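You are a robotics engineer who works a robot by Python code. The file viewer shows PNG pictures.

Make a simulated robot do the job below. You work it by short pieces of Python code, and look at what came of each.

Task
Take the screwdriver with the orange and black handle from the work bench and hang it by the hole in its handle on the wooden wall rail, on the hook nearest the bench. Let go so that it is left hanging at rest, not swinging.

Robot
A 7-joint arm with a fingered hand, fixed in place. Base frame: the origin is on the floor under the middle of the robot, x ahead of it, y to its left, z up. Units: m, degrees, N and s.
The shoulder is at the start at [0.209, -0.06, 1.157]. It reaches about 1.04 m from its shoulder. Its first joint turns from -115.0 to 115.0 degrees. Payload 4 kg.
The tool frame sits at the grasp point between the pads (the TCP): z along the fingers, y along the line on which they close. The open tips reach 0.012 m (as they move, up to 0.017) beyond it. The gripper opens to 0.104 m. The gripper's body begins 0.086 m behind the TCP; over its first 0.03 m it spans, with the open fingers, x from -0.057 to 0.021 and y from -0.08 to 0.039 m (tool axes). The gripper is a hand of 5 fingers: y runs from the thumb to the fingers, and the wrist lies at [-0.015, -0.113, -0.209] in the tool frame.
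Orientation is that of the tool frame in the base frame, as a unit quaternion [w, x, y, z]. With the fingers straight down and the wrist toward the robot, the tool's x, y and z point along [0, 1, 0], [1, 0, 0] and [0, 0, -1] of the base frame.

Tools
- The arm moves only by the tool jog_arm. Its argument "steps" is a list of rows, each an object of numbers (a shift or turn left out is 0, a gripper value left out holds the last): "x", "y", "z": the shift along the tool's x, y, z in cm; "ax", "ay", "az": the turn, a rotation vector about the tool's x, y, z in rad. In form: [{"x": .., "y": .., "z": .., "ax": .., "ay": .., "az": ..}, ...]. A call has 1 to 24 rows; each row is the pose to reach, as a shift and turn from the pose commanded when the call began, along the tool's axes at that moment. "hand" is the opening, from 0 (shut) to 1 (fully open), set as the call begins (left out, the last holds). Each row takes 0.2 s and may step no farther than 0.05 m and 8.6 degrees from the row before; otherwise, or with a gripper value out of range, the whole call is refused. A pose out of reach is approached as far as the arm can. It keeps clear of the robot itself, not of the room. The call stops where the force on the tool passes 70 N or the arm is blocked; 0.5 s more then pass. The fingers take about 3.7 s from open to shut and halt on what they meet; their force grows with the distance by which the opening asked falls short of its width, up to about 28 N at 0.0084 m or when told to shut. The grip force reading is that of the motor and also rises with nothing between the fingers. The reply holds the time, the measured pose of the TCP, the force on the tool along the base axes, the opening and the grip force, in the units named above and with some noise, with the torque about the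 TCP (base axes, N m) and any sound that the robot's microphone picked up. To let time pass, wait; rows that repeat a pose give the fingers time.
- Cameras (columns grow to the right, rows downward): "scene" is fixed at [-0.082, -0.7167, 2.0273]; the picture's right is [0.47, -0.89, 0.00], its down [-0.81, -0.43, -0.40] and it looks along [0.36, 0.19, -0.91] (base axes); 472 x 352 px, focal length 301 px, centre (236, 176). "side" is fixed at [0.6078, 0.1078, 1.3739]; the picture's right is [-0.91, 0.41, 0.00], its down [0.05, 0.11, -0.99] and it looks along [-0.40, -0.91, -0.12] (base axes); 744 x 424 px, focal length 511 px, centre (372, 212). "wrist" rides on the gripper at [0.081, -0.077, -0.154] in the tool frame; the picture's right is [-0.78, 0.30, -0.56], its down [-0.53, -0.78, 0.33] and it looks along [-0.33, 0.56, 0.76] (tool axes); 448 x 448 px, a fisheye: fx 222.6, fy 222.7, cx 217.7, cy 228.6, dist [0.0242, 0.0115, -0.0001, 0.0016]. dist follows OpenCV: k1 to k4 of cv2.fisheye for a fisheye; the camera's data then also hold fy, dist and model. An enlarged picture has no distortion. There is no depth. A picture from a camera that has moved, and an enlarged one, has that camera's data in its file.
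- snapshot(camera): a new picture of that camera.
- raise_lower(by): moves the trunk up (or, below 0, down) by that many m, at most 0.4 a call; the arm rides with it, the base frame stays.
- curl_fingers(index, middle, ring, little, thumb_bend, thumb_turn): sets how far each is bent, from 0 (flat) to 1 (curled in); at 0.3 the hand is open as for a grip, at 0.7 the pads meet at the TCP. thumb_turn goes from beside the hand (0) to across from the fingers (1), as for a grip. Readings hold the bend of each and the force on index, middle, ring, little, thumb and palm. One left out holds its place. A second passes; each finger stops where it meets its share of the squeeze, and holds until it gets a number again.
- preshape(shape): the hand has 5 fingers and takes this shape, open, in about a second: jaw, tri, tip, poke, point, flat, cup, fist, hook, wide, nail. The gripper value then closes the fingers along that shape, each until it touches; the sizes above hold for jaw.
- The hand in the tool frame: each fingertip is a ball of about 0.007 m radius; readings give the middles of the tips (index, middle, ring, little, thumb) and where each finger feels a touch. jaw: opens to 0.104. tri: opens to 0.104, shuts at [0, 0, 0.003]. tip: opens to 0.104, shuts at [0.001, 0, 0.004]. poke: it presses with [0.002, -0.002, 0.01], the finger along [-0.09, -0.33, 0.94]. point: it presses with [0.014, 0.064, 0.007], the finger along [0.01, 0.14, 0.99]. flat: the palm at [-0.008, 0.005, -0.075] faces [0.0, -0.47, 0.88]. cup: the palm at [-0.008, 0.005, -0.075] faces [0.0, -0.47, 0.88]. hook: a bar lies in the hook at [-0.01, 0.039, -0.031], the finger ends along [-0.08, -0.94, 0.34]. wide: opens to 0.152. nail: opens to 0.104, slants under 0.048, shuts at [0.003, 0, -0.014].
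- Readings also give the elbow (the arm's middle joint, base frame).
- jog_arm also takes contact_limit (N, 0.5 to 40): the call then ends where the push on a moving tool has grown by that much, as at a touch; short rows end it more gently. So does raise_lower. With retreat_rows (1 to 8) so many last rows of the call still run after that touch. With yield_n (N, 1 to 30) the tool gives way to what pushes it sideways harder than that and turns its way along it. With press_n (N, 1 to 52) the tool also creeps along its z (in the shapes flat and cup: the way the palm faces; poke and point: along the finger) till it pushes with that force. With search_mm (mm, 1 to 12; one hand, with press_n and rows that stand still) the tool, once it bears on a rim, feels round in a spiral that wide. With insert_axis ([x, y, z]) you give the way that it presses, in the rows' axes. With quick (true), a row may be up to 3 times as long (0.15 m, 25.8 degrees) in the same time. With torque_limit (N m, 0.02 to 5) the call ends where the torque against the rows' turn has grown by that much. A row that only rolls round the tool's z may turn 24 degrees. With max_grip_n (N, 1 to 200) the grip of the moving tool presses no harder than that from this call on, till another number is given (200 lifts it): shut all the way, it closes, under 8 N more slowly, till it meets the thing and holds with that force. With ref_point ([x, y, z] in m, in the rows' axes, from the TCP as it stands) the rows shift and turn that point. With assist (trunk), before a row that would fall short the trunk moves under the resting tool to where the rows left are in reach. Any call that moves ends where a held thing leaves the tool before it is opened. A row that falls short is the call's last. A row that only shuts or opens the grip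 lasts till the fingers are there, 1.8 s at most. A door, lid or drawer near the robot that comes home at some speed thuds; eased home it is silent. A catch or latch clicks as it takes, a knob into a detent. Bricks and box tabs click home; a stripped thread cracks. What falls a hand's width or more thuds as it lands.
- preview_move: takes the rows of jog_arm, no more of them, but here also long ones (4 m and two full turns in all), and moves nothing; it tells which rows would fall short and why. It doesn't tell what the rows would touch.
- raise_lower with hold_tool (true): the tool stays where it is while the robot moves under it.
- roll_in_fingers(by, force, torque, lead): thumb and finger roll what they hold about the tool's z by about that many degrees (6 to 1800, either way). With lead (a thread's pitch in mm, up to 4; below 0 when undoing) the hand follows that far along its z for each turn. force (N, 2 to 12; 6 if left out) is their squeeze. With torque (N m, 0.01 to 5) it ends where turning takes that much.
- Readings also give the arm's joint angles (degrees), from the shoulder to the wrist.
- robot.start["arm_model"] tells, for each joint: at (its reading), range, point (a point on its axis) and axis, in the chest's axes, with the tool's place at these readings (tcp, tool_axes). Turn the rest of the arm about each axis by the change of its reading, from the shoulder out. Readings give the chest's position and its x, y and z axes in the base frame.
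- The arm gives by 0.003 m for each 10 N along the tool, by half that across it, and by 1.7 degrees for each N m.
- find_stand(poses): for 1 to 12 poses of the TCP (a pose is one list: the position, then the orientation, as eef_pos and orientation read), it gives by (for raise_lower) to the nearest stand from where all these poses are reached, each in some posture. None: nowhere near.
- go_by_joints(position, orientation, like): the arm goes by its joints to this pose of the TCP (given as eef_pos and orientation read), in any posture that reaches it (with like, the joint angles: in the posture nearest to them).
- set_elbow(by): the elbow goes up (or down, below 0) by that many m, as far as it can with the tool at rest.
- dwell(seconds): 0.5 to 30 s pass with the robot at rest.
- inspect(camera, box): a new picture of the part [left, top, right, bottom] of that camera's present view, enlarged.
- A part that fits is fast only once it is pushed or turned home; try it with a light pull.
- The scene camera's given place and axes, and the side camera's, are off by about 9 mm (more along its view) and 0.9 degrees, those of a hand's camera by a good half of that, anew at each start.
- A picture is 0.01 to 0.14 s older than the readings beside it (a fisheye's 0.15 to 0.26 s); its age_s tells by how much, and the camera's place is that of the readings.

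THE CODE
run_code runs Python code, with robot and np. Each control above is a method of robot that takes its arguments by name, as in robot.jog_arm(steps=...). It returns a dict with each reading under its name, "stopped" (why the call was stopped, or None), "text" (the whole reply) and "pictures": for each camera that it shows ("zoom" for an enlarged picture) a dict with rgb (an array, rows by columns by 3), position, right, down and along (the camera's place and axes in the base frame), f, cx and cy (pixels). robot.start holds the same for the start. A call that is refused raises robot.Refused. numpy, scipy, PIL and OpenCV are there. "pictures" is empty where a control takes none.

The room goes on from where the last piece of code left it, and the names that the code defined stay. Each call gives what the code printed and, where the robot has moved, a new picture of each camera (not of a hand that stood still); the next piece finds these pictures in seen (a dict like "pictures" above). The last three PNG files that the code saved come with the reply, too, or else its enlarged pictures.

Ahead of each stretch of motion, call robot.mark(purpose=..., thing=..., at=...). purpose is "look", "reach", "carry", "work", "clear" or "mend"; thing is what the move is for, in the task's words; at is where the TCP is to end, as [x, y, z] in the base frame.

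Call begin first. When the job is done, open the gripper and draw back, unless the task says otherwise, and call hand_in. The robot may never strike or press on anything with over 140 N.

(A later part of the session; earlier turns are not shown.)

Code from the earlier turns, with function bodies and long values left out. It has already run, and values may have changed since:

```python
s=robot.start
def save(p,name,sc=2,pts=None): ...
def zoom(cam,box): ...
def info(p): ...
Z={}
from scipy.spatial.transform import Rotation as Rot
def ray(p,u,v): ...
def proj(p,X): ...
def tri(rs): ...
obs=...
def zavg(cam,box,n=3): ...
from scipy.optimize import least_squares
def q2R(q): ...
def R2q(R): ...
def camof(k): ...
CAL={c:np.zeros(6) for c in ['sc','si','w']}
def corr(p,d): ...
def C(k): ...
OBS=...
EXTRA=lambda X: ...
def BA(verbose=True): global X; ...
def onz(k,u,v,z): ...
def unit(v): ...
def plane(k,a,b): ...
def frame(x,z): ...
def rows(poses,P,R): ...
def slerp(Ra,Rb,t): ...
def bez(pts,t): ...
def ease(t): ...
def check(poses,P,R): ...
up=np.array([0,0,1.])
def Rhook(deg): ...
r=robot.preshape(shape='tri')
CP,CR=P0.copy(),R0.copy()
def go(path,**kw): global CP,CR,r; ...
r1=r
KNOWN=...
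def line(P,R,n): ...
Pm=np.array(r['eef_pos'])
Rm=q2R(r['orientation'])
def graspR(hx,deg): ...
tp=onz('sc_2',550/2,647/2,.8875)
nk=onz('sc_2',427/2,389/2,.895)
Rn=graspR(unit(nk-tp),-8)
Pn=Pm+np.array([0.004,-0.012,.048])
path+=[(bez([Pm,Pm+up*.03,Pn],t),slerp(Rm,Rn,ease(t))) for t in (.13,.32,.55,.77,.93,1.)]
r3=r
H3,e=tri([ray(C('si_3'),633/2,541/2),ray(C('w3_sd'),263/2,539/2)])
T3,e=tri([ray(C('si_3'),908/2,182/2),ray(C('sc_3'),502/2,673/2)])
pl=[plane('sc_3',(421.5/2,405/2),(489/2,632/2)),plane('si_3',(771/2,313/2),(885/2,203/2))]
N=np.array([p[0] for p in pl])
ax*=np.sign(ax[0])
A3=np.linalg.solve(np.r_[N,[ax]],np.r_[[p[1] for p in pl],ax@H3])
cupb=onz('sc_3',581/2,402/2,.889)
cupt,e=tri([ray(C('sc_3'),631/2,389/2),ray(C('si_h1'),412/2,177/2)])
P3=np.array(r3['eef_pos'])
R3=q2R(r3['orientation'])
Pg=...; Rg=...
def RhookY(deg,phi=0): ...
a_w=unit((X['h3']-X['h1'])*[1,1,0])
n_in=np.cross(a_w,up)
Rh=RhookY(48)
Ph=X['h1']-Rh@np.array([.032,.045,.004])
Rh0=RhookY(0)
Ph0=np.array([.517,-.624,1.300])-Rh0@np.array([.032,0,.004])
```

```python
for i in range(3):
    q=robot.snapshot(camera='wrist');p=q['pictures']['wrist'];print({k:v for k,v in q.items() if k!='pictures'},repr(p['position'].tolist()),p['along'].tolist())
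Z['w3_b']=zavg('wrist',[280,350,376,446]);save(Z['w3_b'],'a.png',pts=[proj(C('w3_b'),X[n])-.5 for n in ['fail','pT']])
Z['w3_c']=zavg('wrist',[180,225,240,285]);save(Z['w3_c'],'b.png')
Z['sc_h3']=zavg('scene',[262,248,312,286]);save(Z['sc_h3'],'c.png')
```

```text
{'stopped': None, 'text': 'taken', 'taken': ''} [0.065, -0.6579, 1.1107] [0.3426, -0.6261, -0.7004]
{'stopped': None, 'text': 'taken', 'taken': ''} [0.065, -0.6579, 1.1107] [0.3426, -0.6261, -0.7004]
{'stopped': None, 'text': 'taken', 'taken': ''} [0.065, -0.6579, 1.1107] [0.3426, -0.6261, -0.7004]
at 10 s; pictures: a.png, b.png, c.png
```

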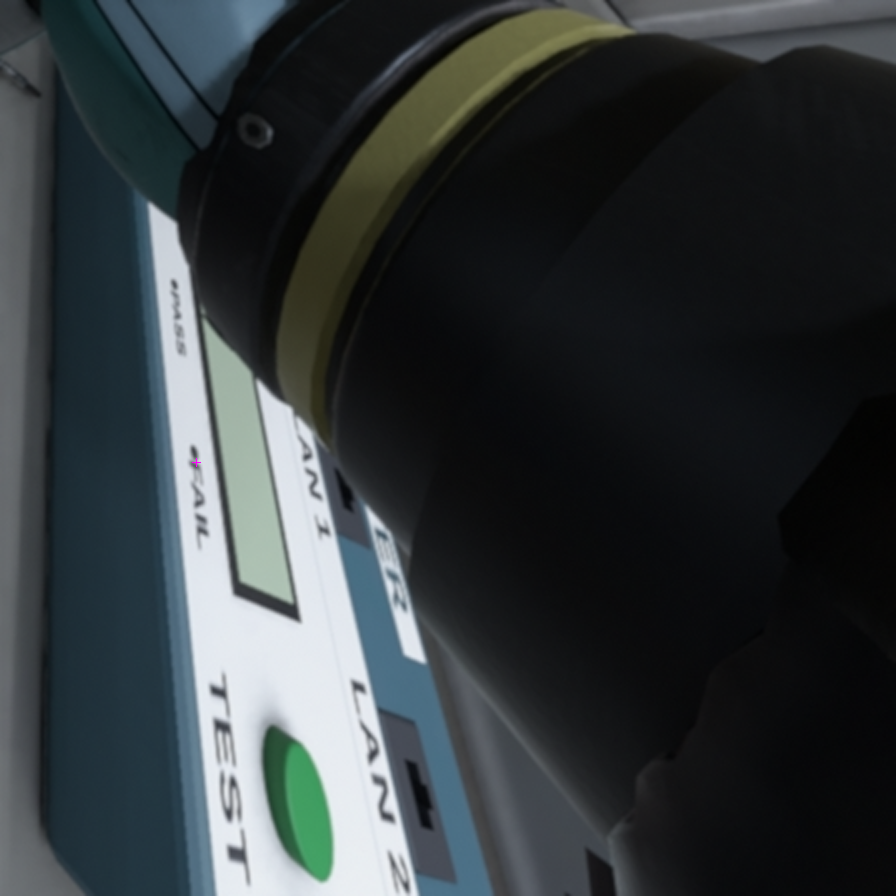

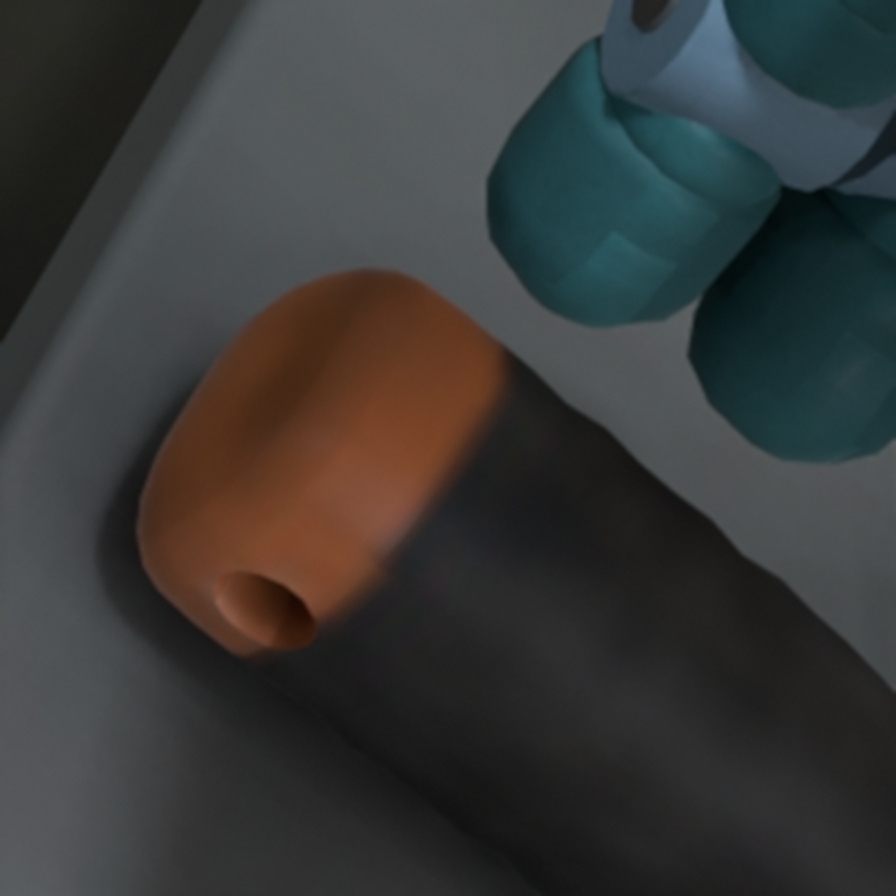

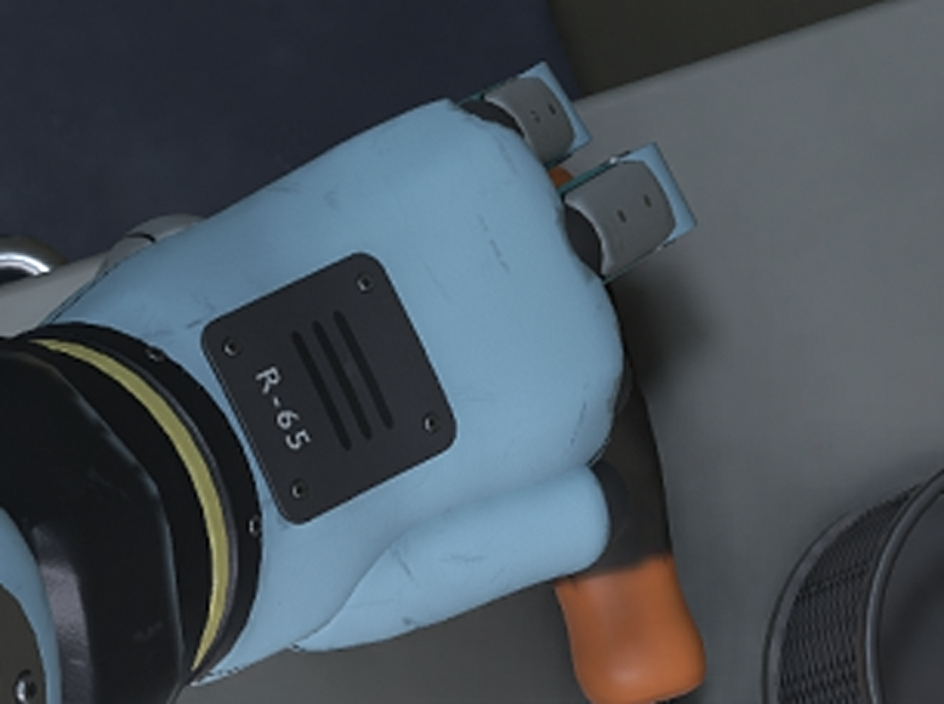

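```python
def camT(p): return np.array(p['position']),Rot.from_matrix(np.c_[p['right'],p['down'],p['along']]).as_matrix()
ms=[]
for rr in (s,r1,r3):
    c,Rc=camT(rr['pictures']['wrist']);Rt=q2R(rr['orientation']);ms.append((Rt.T@(c-rr['eef_pos']),Rt.T@Rc))
Mt=np.mean([m[0] for m in ms],0);MR=Rot.from_matrix([m[1] for m in ms]).mean().as_matrix();print([m[0] for m in ms])
def toolof(p):
    c,Rc=camT(p);Rt=Rc@MR.T;return c-Rt@Mt,Rt
POSE={0:toolof(Z['w0_h']),1:toolof(Z['w1_sd']),3:toolof(Z['w3_sd'])}
DP={}
def pidx(k): return int(k[1:].split('_')[0])
def tool(i,dp=None):
    d=(DP if dp is None else dp).get(i,np.zeros(6));P,R=POSE[i];return P+d[:3],Rot.from_rotvec(d[3:]).as_matrix()@R
def C(k,cal=None,dp=None):
    cal=cal or CAL;p=Z[k]
    if camof(k)=='w' and pidx(k) in POSE:
        P,R=tool(pidx(k),dp);p=dict(p);p['position']=P+R@Mt;p['right'],p['down'],p['along']=(R@MR).T
    return corr(p,cal[camof(k)])
HOBS={'s1':[('sc_h0',0,321,162),('sc_h3',3,365,283.5)],'s2':[('sc_h0',0,422,213),('sc_h3',3,432,424)],'s3':[('sc_h0',0,333,267),('sc_h3',3,298.5,490)],'s4':[('sc_h0',0,228,216),('sc_h3',3,231,347.5)]}
OBS['fail'].append(('w3_b',193,454));OBS['pass'].append(('w3_b',175,286))
OBS['hole3']=[('si_3',633,541),('w3_c',264,609)]
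OBS['thIP3']=[('si_3',1101,149),('w3_sd',339,840)]
OBS['iDIP3']=[('si_3',596,89),('w3_sd',439,266)]
def BA(verbose=True):
    global X,HX
    names=list(OBS);hn=list(HOBS);pi=list(POSE)
    X0=[tri([ray(C(k),u/2,v/2) for k,u,v in OBS[n]])[0] for n in names]
    H0=[]
    for n in hn:
        rs=[]
        for k,i,u,v in HOBS[n]:
            o,d=ray(C(k),u/2,v/2);P,R=tool(i);rs.append((R.T@(o-P),R.T@d))
        H0.append(tri(rs)[0])
    x0=np.r_[CAL['sc'],CAL['si'],CAL['w'],np.ravel([DP.get(i,np.zeros(6)) for i in pi]),np.ravel(X0),np.ravel(H0)]
    keys=set(k for n in names for k,_,_ in OBS[n])|set(k[0] for k in KNOWN)|set(k[0] for n in hn for k in HOBS[n])
    def un(x):
        a=18+6*len(pi);b=a+3*len(names)
        return {'sc':x[:6],'si':x[6:12],'w':x[12:18]},dict(zip(pi,x[18:a].reshape(-1,6))),dict(zip(names,x[a:b].reshape(-1,3))),dict(zip(hn,x[b:].reshape(-1,3)))
    def res(x,show=False):
        cal,dp,Xs,Hs=un(x)
        cams={k:C(k,cal,dp) for k in keys};tl={i:tool(i,dp) for i in pi}
        r=[]
        for c,sc in (('sc',1),('si',1),('w',.55)): r+=list(cal[c]/(sc*np.array([.005,.005,.009,.009,.009,.009])))
        for i in pi: r+=list(dp[i]/np.array([4e-4]*3+[1e-3]*3))
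        for n in names+hn:
            e=[]
            for ob in (OBS[n] if n in OBS else HOBS[n]):
                k=ob[0];Pw=Xs[n] if n in OBS else tl[ob[1]][0]+tl[ob[1]][1]@Hs[n]
                d=proj(cams[k],Pw)-np.array(ob[-2:])/2
                r+=list(d/(0.9 if n.startswith('hole') or n.startswith('rail') else 0.45));e.append((k,d.round(1).tolist()))
            if show and (show>1 or max(np.abs(q[1]).max() for q in e)>.9): print(n,Xs.get(n,Hs.get(n)),e)
        for k,u,v,P,sg in KNOWN:
            p=cams[k];d=(proj(p,P)-np.array([u,v])/2)/p['f']*((P-p['position'])@p['along']);r+=list(d/sg)
        r+=EXTRA(Xs)
        return np.array(r)
    o=least_squares(res,x0,x_scale=0.01)
    cal,dp,X,HX=un(o.x);CAL.update(cal);DP.update(dp)
    res(o.x,verbose);print(CAL,DP,o.cost,'h1',X['h1'])
    sd=np.sqrt(np.diag(np.linalg.inv(o.jac.T@o.jac)));print('sd',un(sd)[0]['w'],un(sd)[2]['h1'])
BA(1)
H3=X['hole3'];print(H3,X['key'],X['phone'])
pl=[plane('sc_3',(421.5/2,405/2),(489/2,632/2)),plane('si_3',(771/2,313/2),(885/2,203/2))]
N=np.array([p[0] for p in pl]);ax=unit(np.cross(*N));ax*=np.sign(ax[0]);print('axis',ax)
A3=np.linalg.solve(np.r_[N,[ax]],np.r_[[p[1] for p in pl],ax@H3]);print(A3,A3-H3,np.linalg.norm(A3-H3))
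print(tri([ray(C('si_3'),908/2,182/2),ray(C('sc_3'),502/2,673/2),ray(C('w3_b'),40/2,96/2)]))
```

```text
Traceback (most recent call last):
  File "code19", line 5, in <module>
    c,Rc=camT(rr['pictures']['wrist']);Rt=q2R(rr['orientation']);ms.append((Rt.T@(c-rr['eef_pos']),Rt.T@Rc))
              ~~~~~~~~~~~~~~^^^^^^^^^
KeyError: 'wrist'
at 10 s; pictures: none, as the robot has not moved
```

```python
ms=[]
for rr,k in ((s,'w0_h'),(r1,'w1_sd'),(r3,'w3_sd')):
    c,Rc=camT(Z[k]);Rt=q2R(rr['orientation']);ms.append((Rt.T@(c-rr['eef_pos']),Rt.T@Rc))
Mt=np.mean([m[0] for m in ms],0);MR=Rot.from_matrix([m[1] for m in ms]).mean().as_matrix();print([m[0] for m in ms])
def toolof(p):
    c,Rc=camT(p);Rt=Rc@MR.T;return c-Rt@Mt,Rt
POSE={0:toolof(Z['w0_h']),1:toolof(Z['w1_sd']),3:toolof(Z['w3_sd'])}
DP={}
def pidx(k): return int(k[1:].split('_')[0])
def tool(i,dp=None):
    d=(DP if dp is None else dp).get(i,np.zeros(6));P,R=POSE[i];return P+d[:3],Rot.from_rotvec(d[3:]).as_matrix()@R
def C(k,cal=None,dp=None):
    cal=cal or CAL;p=Z[k]
    if camof(k)=='w' and pidx(k) in POSE:
        P,R=tool(pidx(k),dp);p=dict(p);p['position']=P+R@Mt;p['right'],p['down'],p['along']=(R@MR).T
    return corr(p,cal[camof(k)])
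HOBS={'s1':[('sc_h0',0,321,162),('sc_h3',3,365,283.5)],'s2':[('sc_h0',0,422,213),('sc_h3',3,432,424)],'s3':[('sc_h0',0,333,267),('sc_h3',3,298.5,490)],'s4':[('sc_h0',0,228,216),('sc_h3',3,231,347.5)]}
OBS['fail'].append(('w3_b',193,454));OBS['pass'].append(('w3_b',175,286))
OBS['hole3']=[('si_3',633,541),('w3_c',264,609)]
OBS['thIP3']=[('si_3',1101,149),('w3_sd',339,840)]
OBS['iDIP3']=[('si_3',596,89),('w3_sd',439,266)]
def BA(verbose=True):
    global X,HX
    names=list(OBS);hn=list(HOBS);pi=list(POSE)
    X0=[tri([ray(C(k),u/2,v/2) for k,u,v in OBS[n]])[0] for n in names]
    H0=[]
    for n in hn:
        rs=[]
        for k,i,u,v in HOBS[n]:
            o,d=ray(C(k),u/2,v/2);P,R=tool(i);rs.append((R.T@(o-P),R.T@d))
        H0.append(tri(rs)[0])
    x0=np.r_[CAL['sc'],CAL['si'],CAL['w'],np.ravel([DP.get(i,np.zeros(6)) for i in pi]),np.ravel(X0),np.ravel(H0)]
    keys=set(k for n in names for k,_,_ in OBS[n])|set(k[0] for k in KNOWN)|set(k[0] for n in hn for k in HOBS[n])
    def un(x):
        a=18+6*len(pi);b=a+3*len(names)
        return {'sc':x[:6],'si':x[6:12],'w':x[12:18]},dict(zip(pi,x[18:a].reshape(-1,6))),dict(zip(names,x[a:b].reshape(-1,3))),dict(zip(hn,x[b:].reshape(-1,3)))
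    def res(x,show=False):
        cal,dp,Xs,Hs=un(x)
        cams={k:C(k,cal,dp) for k in keys};tl={i:tool(i,dp) for i in pi}
        r=[]
        for c,sc in (('sc',1),('si',1),('w',.55)): r+=list(cal[c]/(sc*np.array([.005,.005,.009,.009,.009,.009])))
        for i in pi: r+=list(dp[i]/np.array([4e-4]*3+[1e-3]*3))
        for n in names+hn:
            e=[]
            for ob in (OBS[n] if n in OBS else HOBS[n]):
                k=ob[0];Pw=Xs[n] if n in OBS else tl[ob[1]][0]+tl[ob[1]][1]@Hs[n]
                d=proj(cams[k],Pw)-np.array(ob[-2:])/2
                r+=list(d/(0.9 if n.startswith('hole') or n.startswith('rail') else 0.45));e.append((k,d.round(1).tolist()))
            if show and (show>1 or max(np.abs(q[1]).max() for q in e)>.9): print(n,Xs.get(n,Hs.get(n)),e)
        for k,u,v,P,sg in KNOWN:
            p=cams[k];d=(proj(p,P)-np.array([u,v])/2)/p['f']*((P-p['position'])@p['along']);r+=list(d/sg)
        r+=EXTRA(Xs)
        return np.array(r)
    o=least_squares(res,x0,x_scale=0.01)
    cal,dp,X,HX=un(o.x);CAL.update(cal);DP.update(dp)
    res(o.x,verbose);print(CAL,DP,o.cost,'h1',X['h1'])
    sd=np.sqrt(np.diag(np.linalg.inv(o.jac.T@o.jac)));print('sd',un(sd)[0]['w'],un(sd)[2]['h1'])
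BA(1)
H3=X['hole3'];print(H3,X['key'],X['phone'])
pl=[plane('sc_3',(421.5/2,405/2),(489/2,632/2)),plane('si_3',(771/2,313/2),(885/2,203/2))]
N=np.array([p[0] for p in pl]);ax=unit(np.cross(*N));ax*=np.sign(ax[0]);print('axis',ax)
A3=np.linalg.solve(np.r_[N,[ax]],np.r_[[p[1] for p in pl],ax@H3]);print(A3,A3-H3,np.linalg.norm(A3-H3))
print(tri([ray(C('si_3'),908/2,182/2),ray(C('sc_3'),502/2,673/2),ray(C('w3_b'),40/2,96/2)]))
```

```text
[array([ 0.0803, -0.0766, -0.1536]), array([ 0.0812, -0.0765, -0.1556]), array([ 0.0803, -0.0763, -0.1557])]
hole0 [ 0.1113 -0.7423  0.9145] [('sc_hole', [0.4, -0.7]), ('si_sd', [-0.4, 0.0]), ('w1_sd', [0.1, 1.0])]
hole3 [ 0.1228 -0.7908  0.9013] [('si_3', [-1.8, -1.4]), ('w3_c', [-0.7, 1.0])]
{'sc': array([-0.0026,  0.0047, -0.006 , -0.0048, -0.0162, -0.0025]), 'si': array([ 0.0004,  0.0039,  0.0005, -0.0006, -0.0147, -0.0054]), 'w': array([-0.0019, -0.0031, -0.0058, -0.0032, -0.0047,  0.0075])} {0: array([-0.    , -0.0002,  0.0001, -0.001 ,  0.0001,  0.0003]), 1: array([ 0.0004, -0.0003, -0.0004,  0.0003, -0.0011,  0.0003]), 3: array([-0.0003,  0.0004,  0.0003,  0.0007,  0.0003, -0.001 ])} 35.41493121184469 h1 [ 0.4935 -0.5993  1.3182]
sd [0.0008 0.0007 0.0009 0.0013 0.0018 0.0019] [0.0009 0.0014 0.0009]
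[ 0.1228 -0.7908  0.9013] [-0.0949 -0.618   0.8887] [-0.2752 -0.7205  0.8935]
axis [0.7411 0.6689 0.0583]
[ 0.1322 -0.8012  0.9001] [ 0.0094 -0.0104 -0.0011] 0.014051106217513968
(array([-0.0083, -0.9278,  0.8897]), array([0.0005, 0.0003, 0.0004]))
at 10 s; pictures: none, as the robot has not moved
```

```python
hx=unit([.741,.669,.064])
Rg=graspR(hx,-9);Pg=A3+[0,0,.0005]-Rg@np.array([.033,0,.0035]);print(Pg)
robot.mark(purpose='reach',thing='screwdriver with the orange and black handle',at=[float(v) for v in Pg])
z=Rg[:,2]
path=[(bez([CP,Pg-z*.062,Pg-z*.045,Pg],t),slerp(CR,Rg,ease(min(1,t*1.7)))) for t in np.arange(1,11)/10]
print([ (Rg.T@(p-Pg)).round(4) for p,_ in path])
go(path,contact_limit=6)
Z['si_4']=zoom('side',[380,335,470,400]);save(Z['si_4'],'a.png')
Z['w4_sd']=zoom('wrist',[130,195,270,335]);save(Z['w4_sd'],'b.png')
```

```text
[ 0.1072 -0.823   0.902 ]
[array([ 0.0225, -0.0246, -0.0628]), array([ 0.0158, -0.0173, -0.0608]), array([ 0.0106, -0.0116, -0.0577]), array([ 0.0067, -0.0073, -0.0535]), array([ 0.0039, -0.0042, -0.0481]), array([ 0.002 , -0.0022, -0.0414]), array([ 0.0008, -0.0009, -0.0333]), array([ 0.0002, -0.0003, -0.0237]), array([ 0.    , -0.    , -0.0127]), array([0., 0., 0.])]
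clock: 14.9
eef_pos: [0.106, -0.8228, 0.9032]
orientation: [0.059, 0.931, 0.354, 0.059]
contact_force: [0.4, -0.7, 0.0]
ft_torque: [-0.01, 0.0, -0.01]
width: 0.0472
grasp_force: 0.0
shape: tri
bend: [0.52, 0.52, 0.95, 0.96, 0.52, 1.0]
finger forces: [0.0, 0.1, 0.0, 0.0, 0.1, 0.1]
fingertips: [[0.0087, 0.0314, 0.0042], [-0.0089, 0.0305, 0.0035], [-0.0249, -0.0069, -0.055], [-0.0362, -0.0081, -0.0617], [0.0004, -0.0306, 0.0023]]
joint angles: [94.5, 66.7, -26.8, 67.3, 86.9, 59.9, -108.8]
elbow: [0.1611, -0.4622, 1.2892]
joints allow a turn about the tool's z of: [70.0, -40.0]
trunk travel left (down, up): [-0.692, 0.218]
chest position: [0.2092, -0.0016, 1.1561]
chest axes: [[1.0, 0.0, -0.0003], [0.0, 1.0, 0.0015], [0.0003, -0.0015, 1.0]]
stopped None err [-0.0012  0.0002  0.0012] [0.2404 0.2152 0.1755]
at 15 s; pictures: scene, wrist, side, a.png, b.png
```

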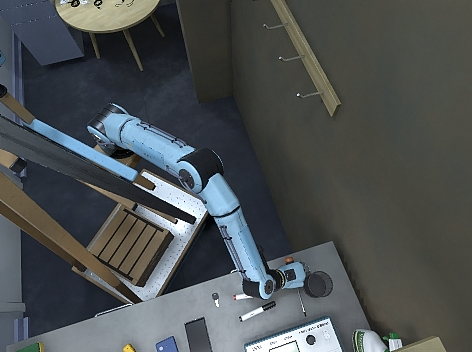

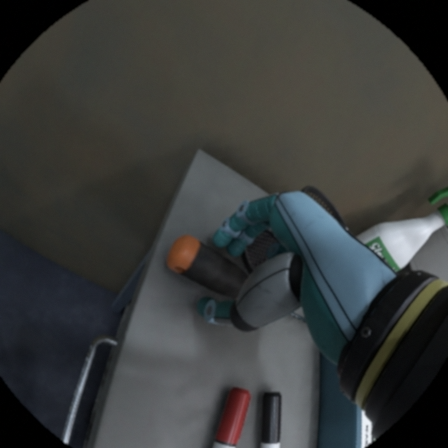

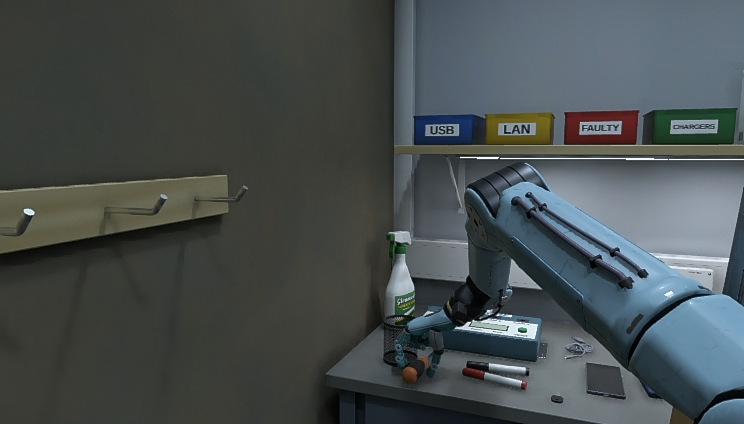

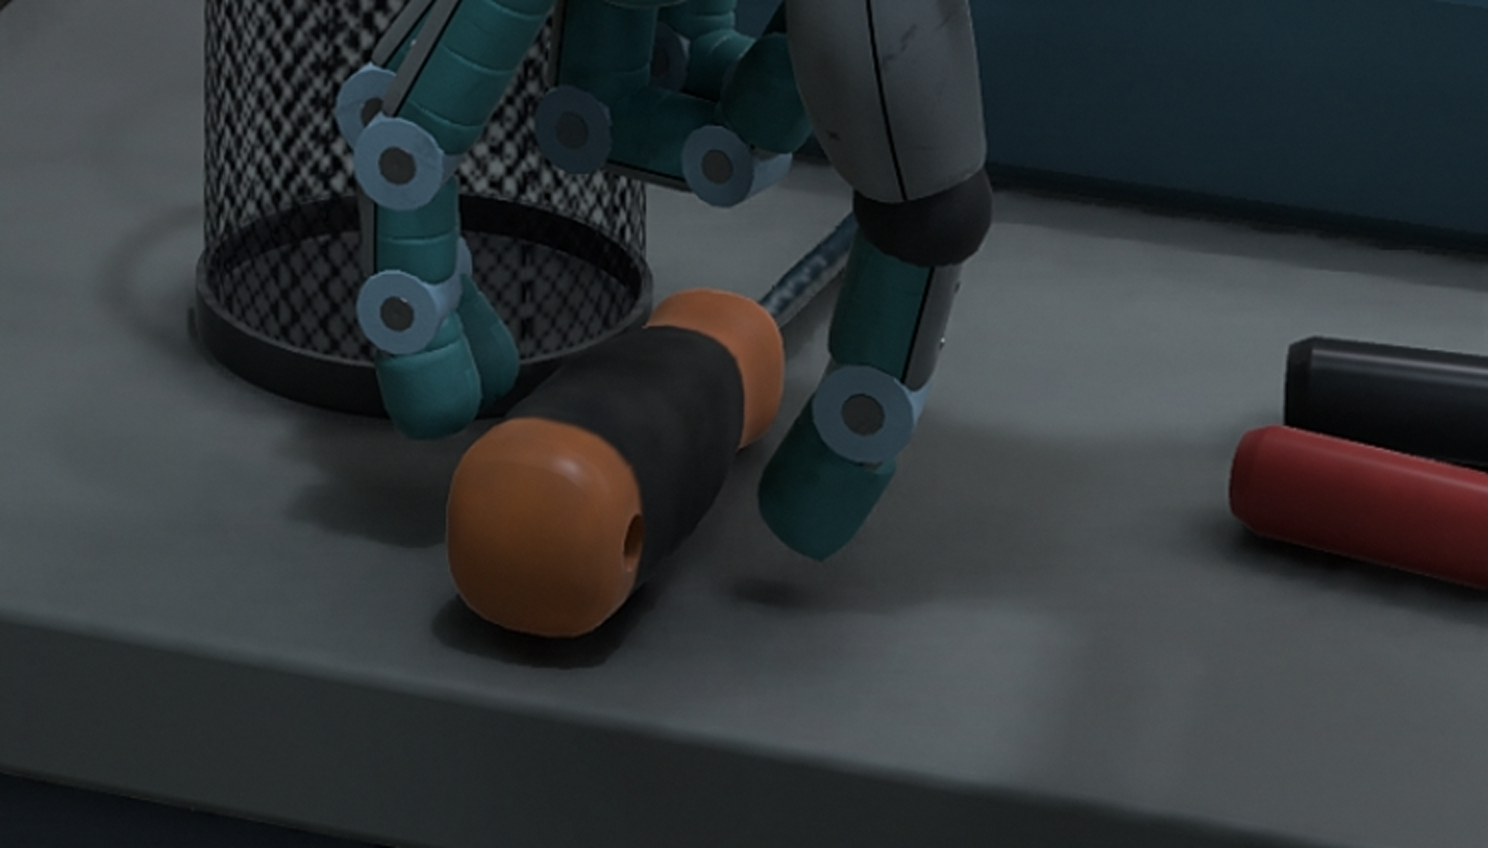

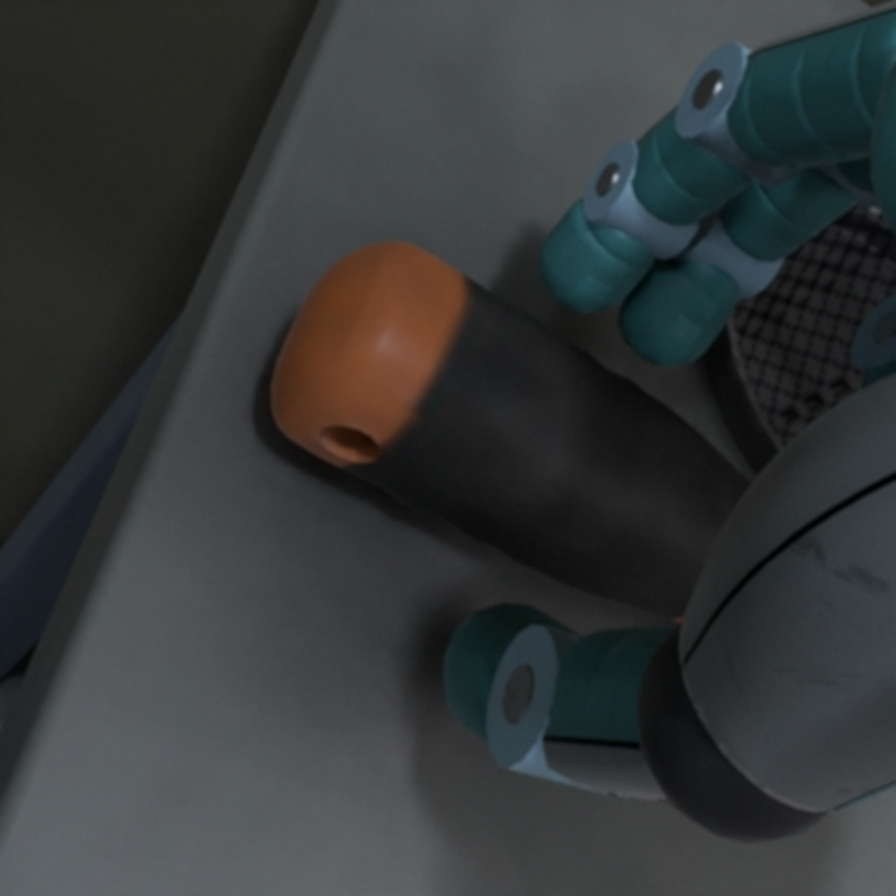

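```python
POSE[4]=toolof(Z['w4_sd'])
OBS['hole3'].append(('w4_sd',349,444))
OBS['thIP4']=[('si_4',863,413),('w4_sd',518,694)]
OBS['iDIP4']=[('si_4',397,314),('w4_sd',609,180)]
OBS['iPIP4']=[('si_4',398,165),('w4_sd',707,89)]
go(line(CP+np.array([.0008,0,-.0027]),CR,2)+[(CP+np.array([.0008,0,-.0027]),CR)]*2,hand=0.0)
Z['si_5']=zoom('side',[380,335,470,400]);save(Z['si_5'],'a.png')
Z['w5_sd']=zoom('wrist',[130,195,270,335]);save(Z['w5_sd'],'b.png')
```

```text
clock: 16.4
eef_pos: [0.1068, -0.8249, 0.9006]
orientation: [0.059, 0.931, 0.354, 0.059]
contact_force: [0.1, -0.6, 0.7]
mean force: [0.03, -0.46, 0.09]
ft_torque: [0.0, 0.0, 0.05]
width: 0.0253
grasp_force: 27.6
shape: tri
bend: [0.61, 0.61, 0.96, 0.97, 0.6, 1.0]
finger forces: [6.0, 6.9, 0.1, 0.0, 12.6, 0.0]
fingertips: [[0.009, 0.0188, 0.0029], [-0.0097, 0.019, 0.0042], [-0.0253, -0.007, -0.0569], [-0.0366, -0.0074, -0.0636], [0.0, -0.0197, 0.0033]]
touch: [[0.0091, 0.014, 0.0044], [-0.0078, 0.0136, 0.0044], -, -, [0.0007, -0.0146, 0.0027]]
joint angles: [94.5, 66.9, -26.7, 67.1, 86.9, 59.7, -108.9]
elbow: [0.1612, -0.4606, 1.2894]
joints allow a turn about the tool's z of: [70.0, -40.0]
trunk travel left (down, up): [-0.692, 0.218]
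chest position: [0.2092, -0.0016, 1.1561]
chest axes: [[1.0, 0.0, -0.0003], [0.0, 1.0, 0.0016], [0.0003, -0.0016, 1.0]]
stopped None err [-0.0012 -0.0019  0.0013] [0.2404 0.2152 0.1755]
at 16 s; pictures: scene, wrist, side, a.png, b.png
```

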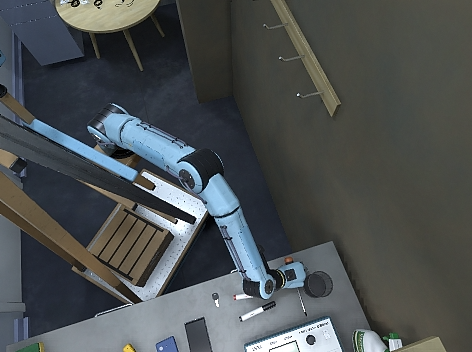

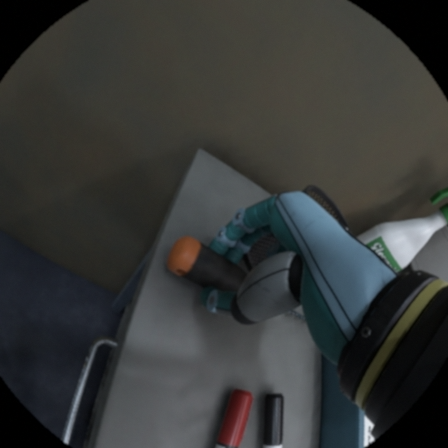

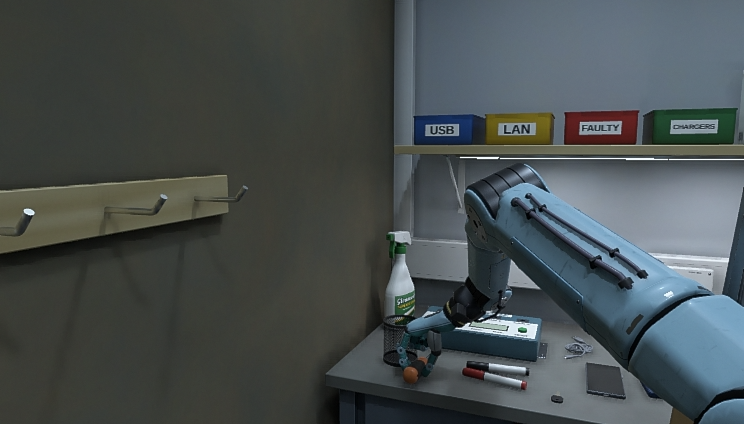

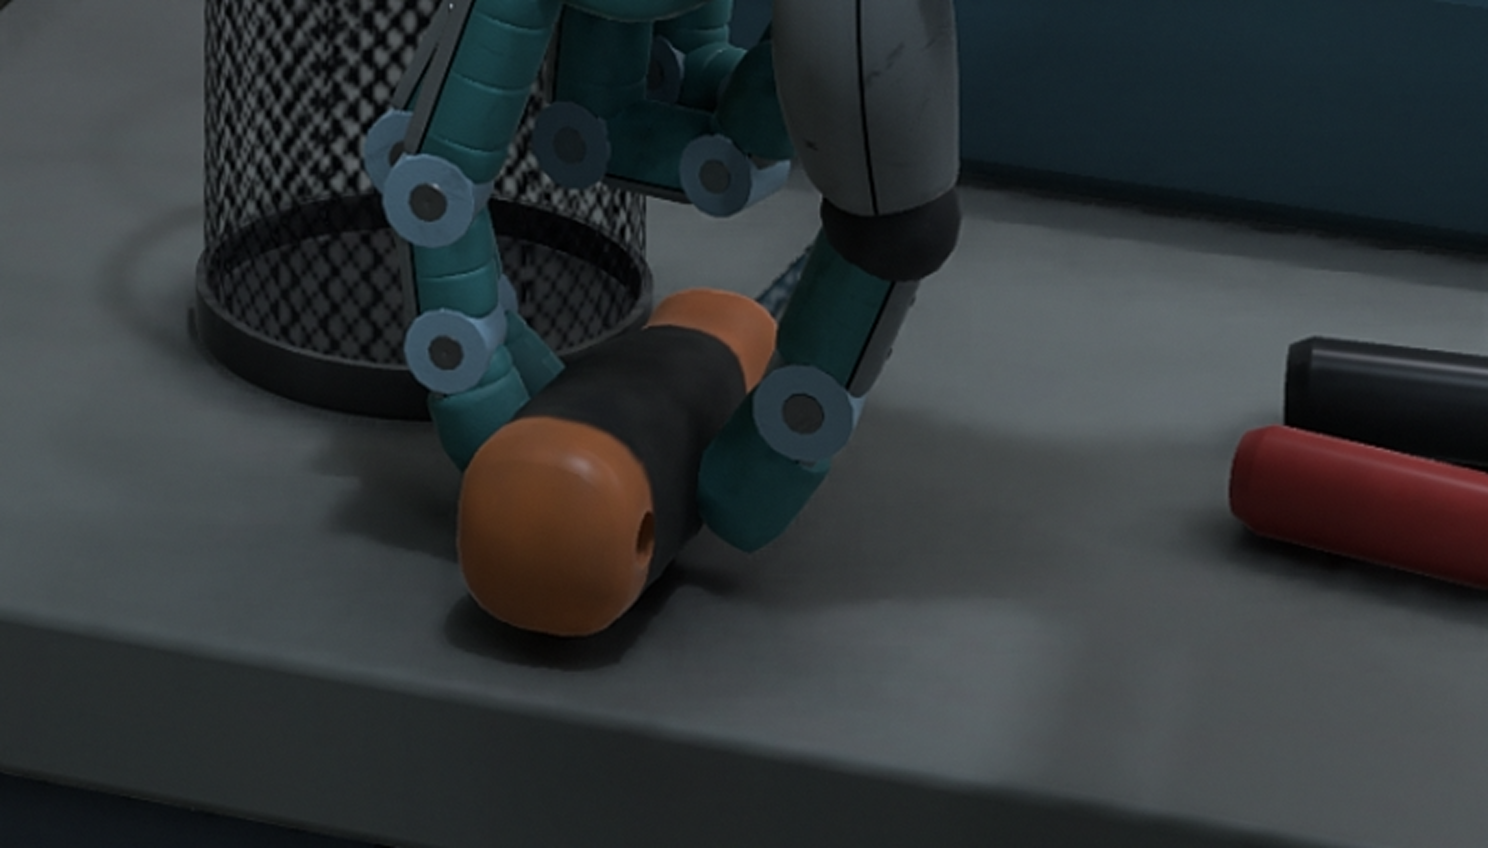

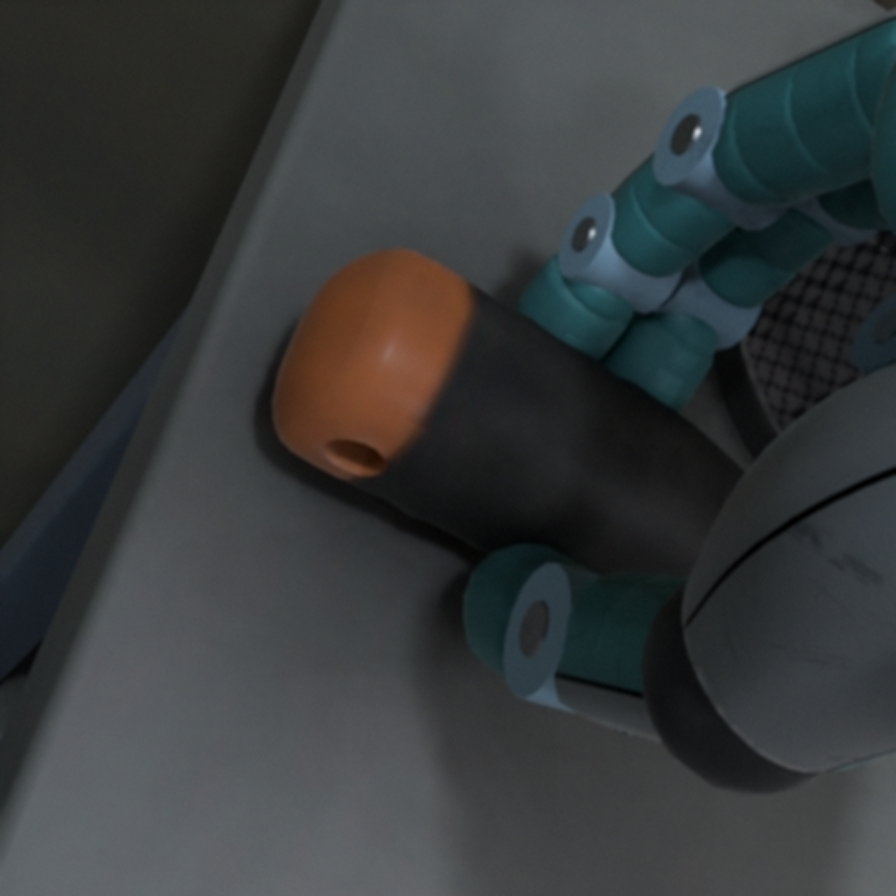

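```python
POSE[5]=toolof(Z['w5_sd'])
OBS['hole5']=[('si_5',645,538),('w5_sd',355,459)]
OBS['thIP5']=[('si_5',803,412),('w5_sd',534,628)]
OBS['iDIP5']=[('si_5',446,353),('w5_sd',585,235)]
OBS['iPIP5']=[('si_5',428,202),('w5_sd',685,134)]
BA(1)
P5,R5=tool(5);print(P5,r['eef_pos'],tool(4)[0])
for n in ['hole5','thIP5','iDIP5','iPIP5']: print(n,R5.T@(X[n]-P5))
a_w=unit((X['h3']-X['h1'])*[1,1,0]);n_in=np.cross(a_w,up)
HK={k:tri([ray(C(c),u,v) for c,u,v in obs[k]])[0] for k in ['hooktip','hookbend','hookbase']};print(HK)
for k in HK: print(k,[(HK[k]-X['h1'])@v for v in (n_in,a_w,up)])
hc=R5.T@(X['hole5']-P5)+np.array([0,.014,.003])
Rh=RhookY(48,12);hdir=RhookY(48)[:,1]
Ph=X['h1']-hdir*.034-Rh@hc;print(Ph)
def carry(t): return bez([CP,CP-CR[:,2]*.26,Ph-hdir*.10-a_w*.12,Ph],t),slerp(CR,Rh,ease(np.clip((t-.1)/.85,0,1)))
def prof(n,a=.2):
    t=(np.arange(n)+.5)/n;v=np.minimum(1,np.minimum(t/a,(1-t)/a));return np.cumsum(v)/v.sum()
path=[carry(t) for t in prof(24,.25)];print(check(path,CP,CR))
for p,R in path: print(p,'tip',p+R@[-.157,0,.004],'hook in tool',R.T@(X['h1']-p),'cup',R.T@(cupt-p))
print(robot.preview_move(steps=rows(path,CP,CR))['text'])
```

```text
hole0 [ 0.1113 -0.7422  0.9138] [('sc_hole', [0.4, -0.7]), ('si_sd', [-0.4, 0.0]), ('w1_sd', [0.1, 1.0])]
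hole3 [ 0.1225 -0.7905  0.9005] [('si_3', [-0.8, -1.0]), ('w3_c', [-1.2, 2.0]), ('w4_sd', [0.8, -2.8])]
{'sc': array([-0.0023,  0.0044, -0.0058, -0.005 , -0.0164, -0.0017]), 'si': array([-0.0005,  0.0043,  0.0001, -0.0007, -0.0141, -0.0061]), 'w': array([-0.002 , -0.0037, -0.0054, -0.0044, -0.0055,  0.008 ])} {0: array([ 0.0001, -0.0002,  0.0002, -0.0011, -0.0004,  0.0005]), 1: array([ 0.0001, -0.    , -0.0006,  0.0003, -0.0012,  0.0004]), 3: array([-0.0009,  0.0007, -0.0001,  0.0011,  0.0008, -0.0008]), 4: array([ 0.0007, -0.0005,  0.0005,  0.0001, -0.0002, -0.0003]), 5: array([ 0.    , -0.    ,  0.0001,  0.0001,  0.    , -0.    ])} 51.96352800509044 h1 [ 0.494  -0.5994  1.3175]
sd [0.0008 0.0007 0.0008 0.0013 0.0018 0.0019] [0.0008 0.0014 0.0009]
[ 0.1081 -0.8237  0.9013] [0.1068, -0.8249, 0.9006] [ 0.1063 -0.8233  0.9033]
hole5 [ 0.0331 -0.0177 -0.0004]
thIP5 [ 0.0093 -0.0327 -0.0192]
iDIP5 [ 0.0175  0.0258 -0.0118]
iPIP5 [ 0.0195  0.0328 -0.0361]
{'hooktip': array([ 0.4941, -0.5994,  1.3175]), 'hookbend': array([ 0.5051, -0.6104,  1.3001]), 'hookbase': array([ 0.5547, -0.6595,  1.2995])}
hooktip [np.float64(3.011500279119029e-05), np.float64(4.401660213701066e-05), np.float64(2.4874729477319946e-05)]
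hookbend [np.float64(0.015609215627512437), np.float64(2.7835179732428044e-05), np.float64(-0.017402775806799387)]
hookbase [np.float64(0.08539342196409244), np.float64(-3.2658496671131284e-05), np.float64(-0.018051398269949948)]
[ 0.4595 -0.57    1.3183]
(np.float64(0.04313073082645712), np.float64(9.211230919379666))
[ 0.1075 -0.8227  0.9028] tip [-0.0082 -0.928   0.8889] hook in tool [ 0.4622  0.1525 -0.3665] cup [-0.0652  0.0733 -0.0686]
[ 0.1061 -0.8217  0.9135] tip [-0.0096 -0.927   0.8995] hook in tool [ 0.4618  0.1525 -0.3558] cup [-0.0656  0.0732 -0.0578]
[ 0.1046 -0.8197  0.9312] tip [-0.0111 -0.925   0.9172] hook in tool [ 0.4605  0.1522 -0.3379] cup [-0.0669  0.073  -0.04  ]
[ 0.104  -0.8159  0.9558] tip [-0.0117 -0.9212  0.9418] hook in tool [ 0.4568  0.1516 -0.3133] cup [-0.0705  0.0723 -0.0154]
[ 0.1056 -0.8097  0.987 ] tip [-0.0101 -0.9149  0.9728] hook in tool [ 0.45    0.1496 -0.2818] cup [-0.0779  0.071   0.0155]
[ 0.1112 -0.8002  1.0245] tip [-0.0055 -0.9039  1.0068] hook in tool [ 0.444   0.1384 -0.2375] cup [-0.0908  0.0704  0.0496]
[ 0.1213 -0.7877  1.0641] tip [ 0.0026 -0.8873  1.0383] hook in tool [ 0.4382  0.1166 -0.1818] cup [-0.1118  0.0734  0.0807]
[ 0.1351 -0.7733  1.1021] tip [ 0.0141 -0.8662  1.0647] hook in tool [ 0.4277  0.0891 -0.1207] cup [-0.1407  0.0822  0.103 ]
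[ 0.1523 -0.7573  1.1383] tip [ 0.0292 -0.8403  1.087 ] hook in tool [ 0.4085  0.0606 -0.0575] cup [-0.1767  0.0986  0.1138]
[ 0.1724 -0.7402  1.1724] tip [ 0.0481 -0.8098  1.1063] hook in tool [0.3783 0.0353 0.0035] cup [-0.2168  0.1232  0.1102]
[ 0.1949 -0.7221  1.204 ] tip [ 0.0709 -0.7752  1.1235] hook in tool [0.3374 0.0165 0.0578] cup [-0.2566  0.1557  0.0901]
[ 0.2195 -0.7036  1.2328] tip [ 0.0977 -0.7375  1.1396] hook in tool [0.2884 0.0059 0.1012] cup [-0.2909  0.1938  0.053 ]
[ 0.2456 -0.6849  1.2585] tip [ 0.1278 -0.6979  1.1555] hook in tool [0.2355 0.0038 0.1305] cup [-0.3151  0.2343  0.0004]
[ 0.2729 -0.6663  1.2809] tip [ 0.1608 -0.658   1.1713] hook in tool [0.1836 0.0087 0.1446] cup [-0.326   0.2733 -0.0639]
[ 0.3009 -0.6483  1.2997] tip [ 0.1956 -0.6195  1.1868] hook in tool [0.1371 0.018  0.1444] cup [-0.323   0.307  -0.1349]
[ 0.3292 -0.6311  1.3145] tip [ 0.2311 -0.584   1.2012] hook in tool [0.0991 0.0287 0.1324] cup [-0.3081  0.3327 -0.2068]
[ 0.3574 -0.6151  1.325 ] tip [ 0.2661 -0.5527  1.2134] hook in tool [0.0707 0.0378 0.112 ] cup [-0.2857  0.3491 -0.2743]
[ 0.3849 -0.6006  1.3309] tip [ 0.2995 -0.5266  1.2219] hook in tool [0.0517 0.0432 0.0869] cup [-0.262   0.3566 -0.3333]
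[ 0.4092 -0.589   1.3321] tip [ 0.3275 -0.508   1.2252] hook in tool [0.0412 0.0439 0.0624] cup [-0.2449  0.357  -0.3773]
[ 0.4282 -0.5809  1.3299] tip [ 0.3482 -0.4969  1.224 ] hook in tool [0.0362 0.0412 0.0426] cup [-0.2377  0.3538 -0.4051]
[ 0.4424 -0.5755  1.326 ] tip [ 0.3626 -0.4911  1.2204] hook in tool [0.0341 0.0372 0.0277] cup [-0.2379  0.3497 -0.4213]
[ 0.452  -0.5722  1.3222] tip [ 0.3723 -0.4878  1.2165] hook in tool [0.0333 0.0333 0.0175] cup [-0.2387  0.3458 -0.4314]
[ 0.4577 -0.5705  1.3194] tip [ 0.3779 -0.486   1.2137] hook in tool [0.0331 0.0305 0.0116] cup [-0.2389  0.343  -0.4373]
[ 0.4595 -0.57    1.3183] tip [ 0.3797 -0.4855  1.2127] hook in tool [0.0331 0.0295 0.0097] cup [-0.2389  0.342  -0.4392]
every row is in reach
fingertips at the last pose, as now bent (base frame): [[0.472, -0.584, 1.311], [0.463, -0.574, 1.299], [0.399, -0.586, 1.316], [0.388, -0.583, 1.311], [0.455, -0.555, 1.333]]
at 16 s; pictures: scene, wrist, side
```

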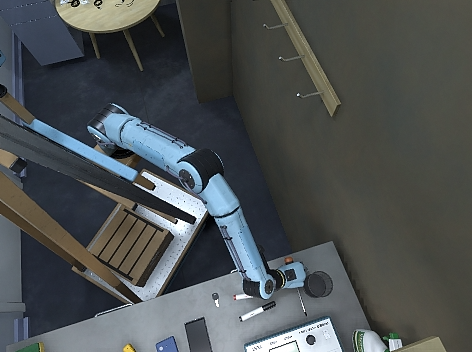

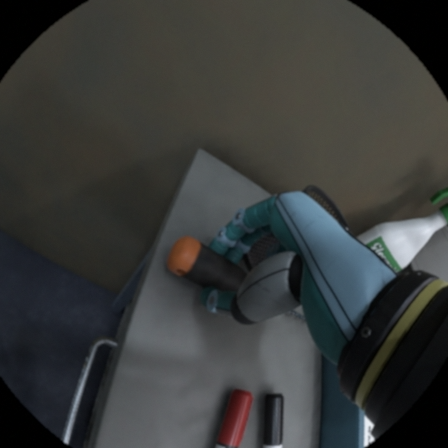

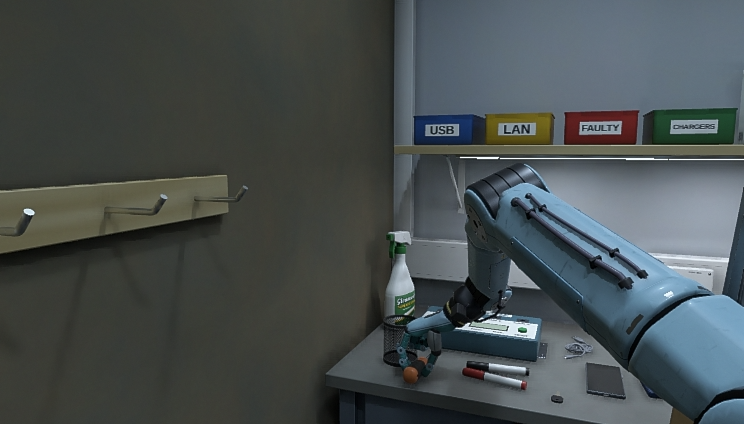

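```python
tr=np.r_[0,0,0,prof(21,.18)]
path=[(bez([CP,CP-CR[:,2]*.26-CR[:,1]*.01,Ph-hdir*.10-a_w*.12,Ph],t),slerp(CR,Rh,u)) for t,u in zip(prof(24,.25),tr)]
print(check(path,CP,CR))
# clearance of the shaft from the cup
cl=min(max(np.linalg.norm((p+R@[x,0,.004]-cupt)[:2])-.042,(p+R@[x,0,.004])[2]-cupt[2]) for p,R in path for x in np.linspace(-.157,-.05,12));print(cl)
assert cl>.02
robot.mark(purpose='carry',thing='screwdriver to the hook nearest the bench',at=[float(v) for v in Ph])
go(path);r6=r
```

```text
(np.float64(0.043119306684337444), np.float64(5.460083980608347))
0.019167622340386894
Traceback (most recent call last):
  File "code24", line 7, in <module>
    assert cl>.02
           ^^^^^^
AssertionError
at 16 s; pictures: none, as the robot has not moved
```

```python
robot.mark(purpose='carry',thing='screwdriver to the hook nearest the bench',at=[float(v) for v in Ph])
go(path);r6=r
```

```text
clock: 21.7
eef_pos: [0.4604, -0.5705, 1.3195]
orientation: [-0.436, 0.757, -0.066, 0.481]
contact_force: [0.6, -0.3, -2.3]
ft_torque: [0.01, -0.06, -0.01]
width: 0.022
grasp_force: 28.2
shape: tri
bend: [0.61, 0.61, 1.0, 1.0, 0.62, 1.0]
finger forces: [12.7, 15.2, 0.0, 0.0, 27.6, 0.1]
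fingertips: [[0.0086, 0.018, 0.0026], [-0.0106, 0.0182, 0.0034], [-0.0257, -0.0055, -0.0663], [-0.0362, -0.0048, -0.0704], [-0.0018, -0.0189, 0.0031]]
touch: [[0.0085, 0.0145, 0.0029], [-0.0096, 0.0148, 0.004], -, -, [-0.0004, -0.0149, 0.0026]]
joint angles: [58.2, 26.0, -38.3, 91.0, 69.2, 91.8, 8.7]
elbow: [0.303, -0.2562, 1.5243]
joints allow a turn about the tool's z of: [60.0, -190.0]
trunk travel left (down, up): [-0.692, 0.218]
chest position: [0.2095, -0.0011, 1.156]
chest axes: [[1.0, 0.0, -0.0006], [0.0, 1.0, 0.0011], [0.0006, -0.0011, 1.0]]
stopped None err [ 0.0009 -0.0005  0.0012] [-0.0637 -0.0693 -0.1977]
at 22 s; pictures: scene, wrist, side
```

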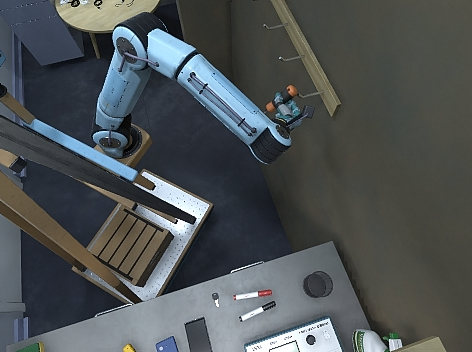

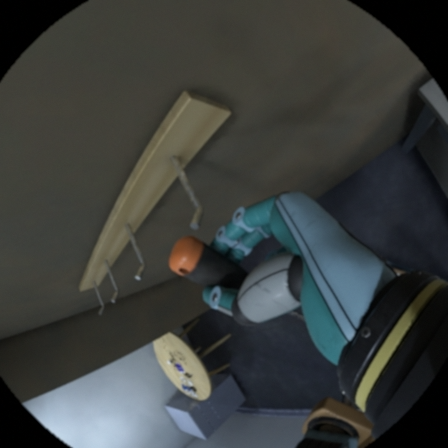

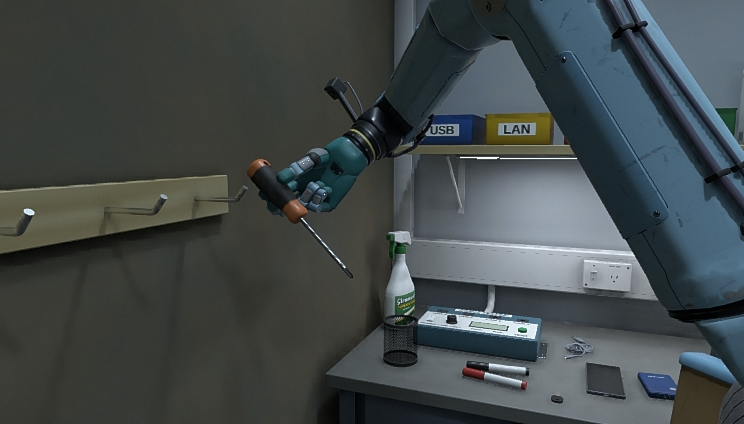

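```python
Z['si_6']=zavg('side',[215,145,325,225]);save(Z['si_6'],'a.png')
Z['sc_6']=zavg('scene',[255,72,333,130]);save(Z['sc_6'],'b.png')
Z['w6_a']=zavg('wrist',[155,198,245,288]);save(Z['w6_a'],'c.png')
POSE[6]=toolof(Z['w6_a'])
```

```text
at 22 s; pictures: a.png, b.png, c.png
```

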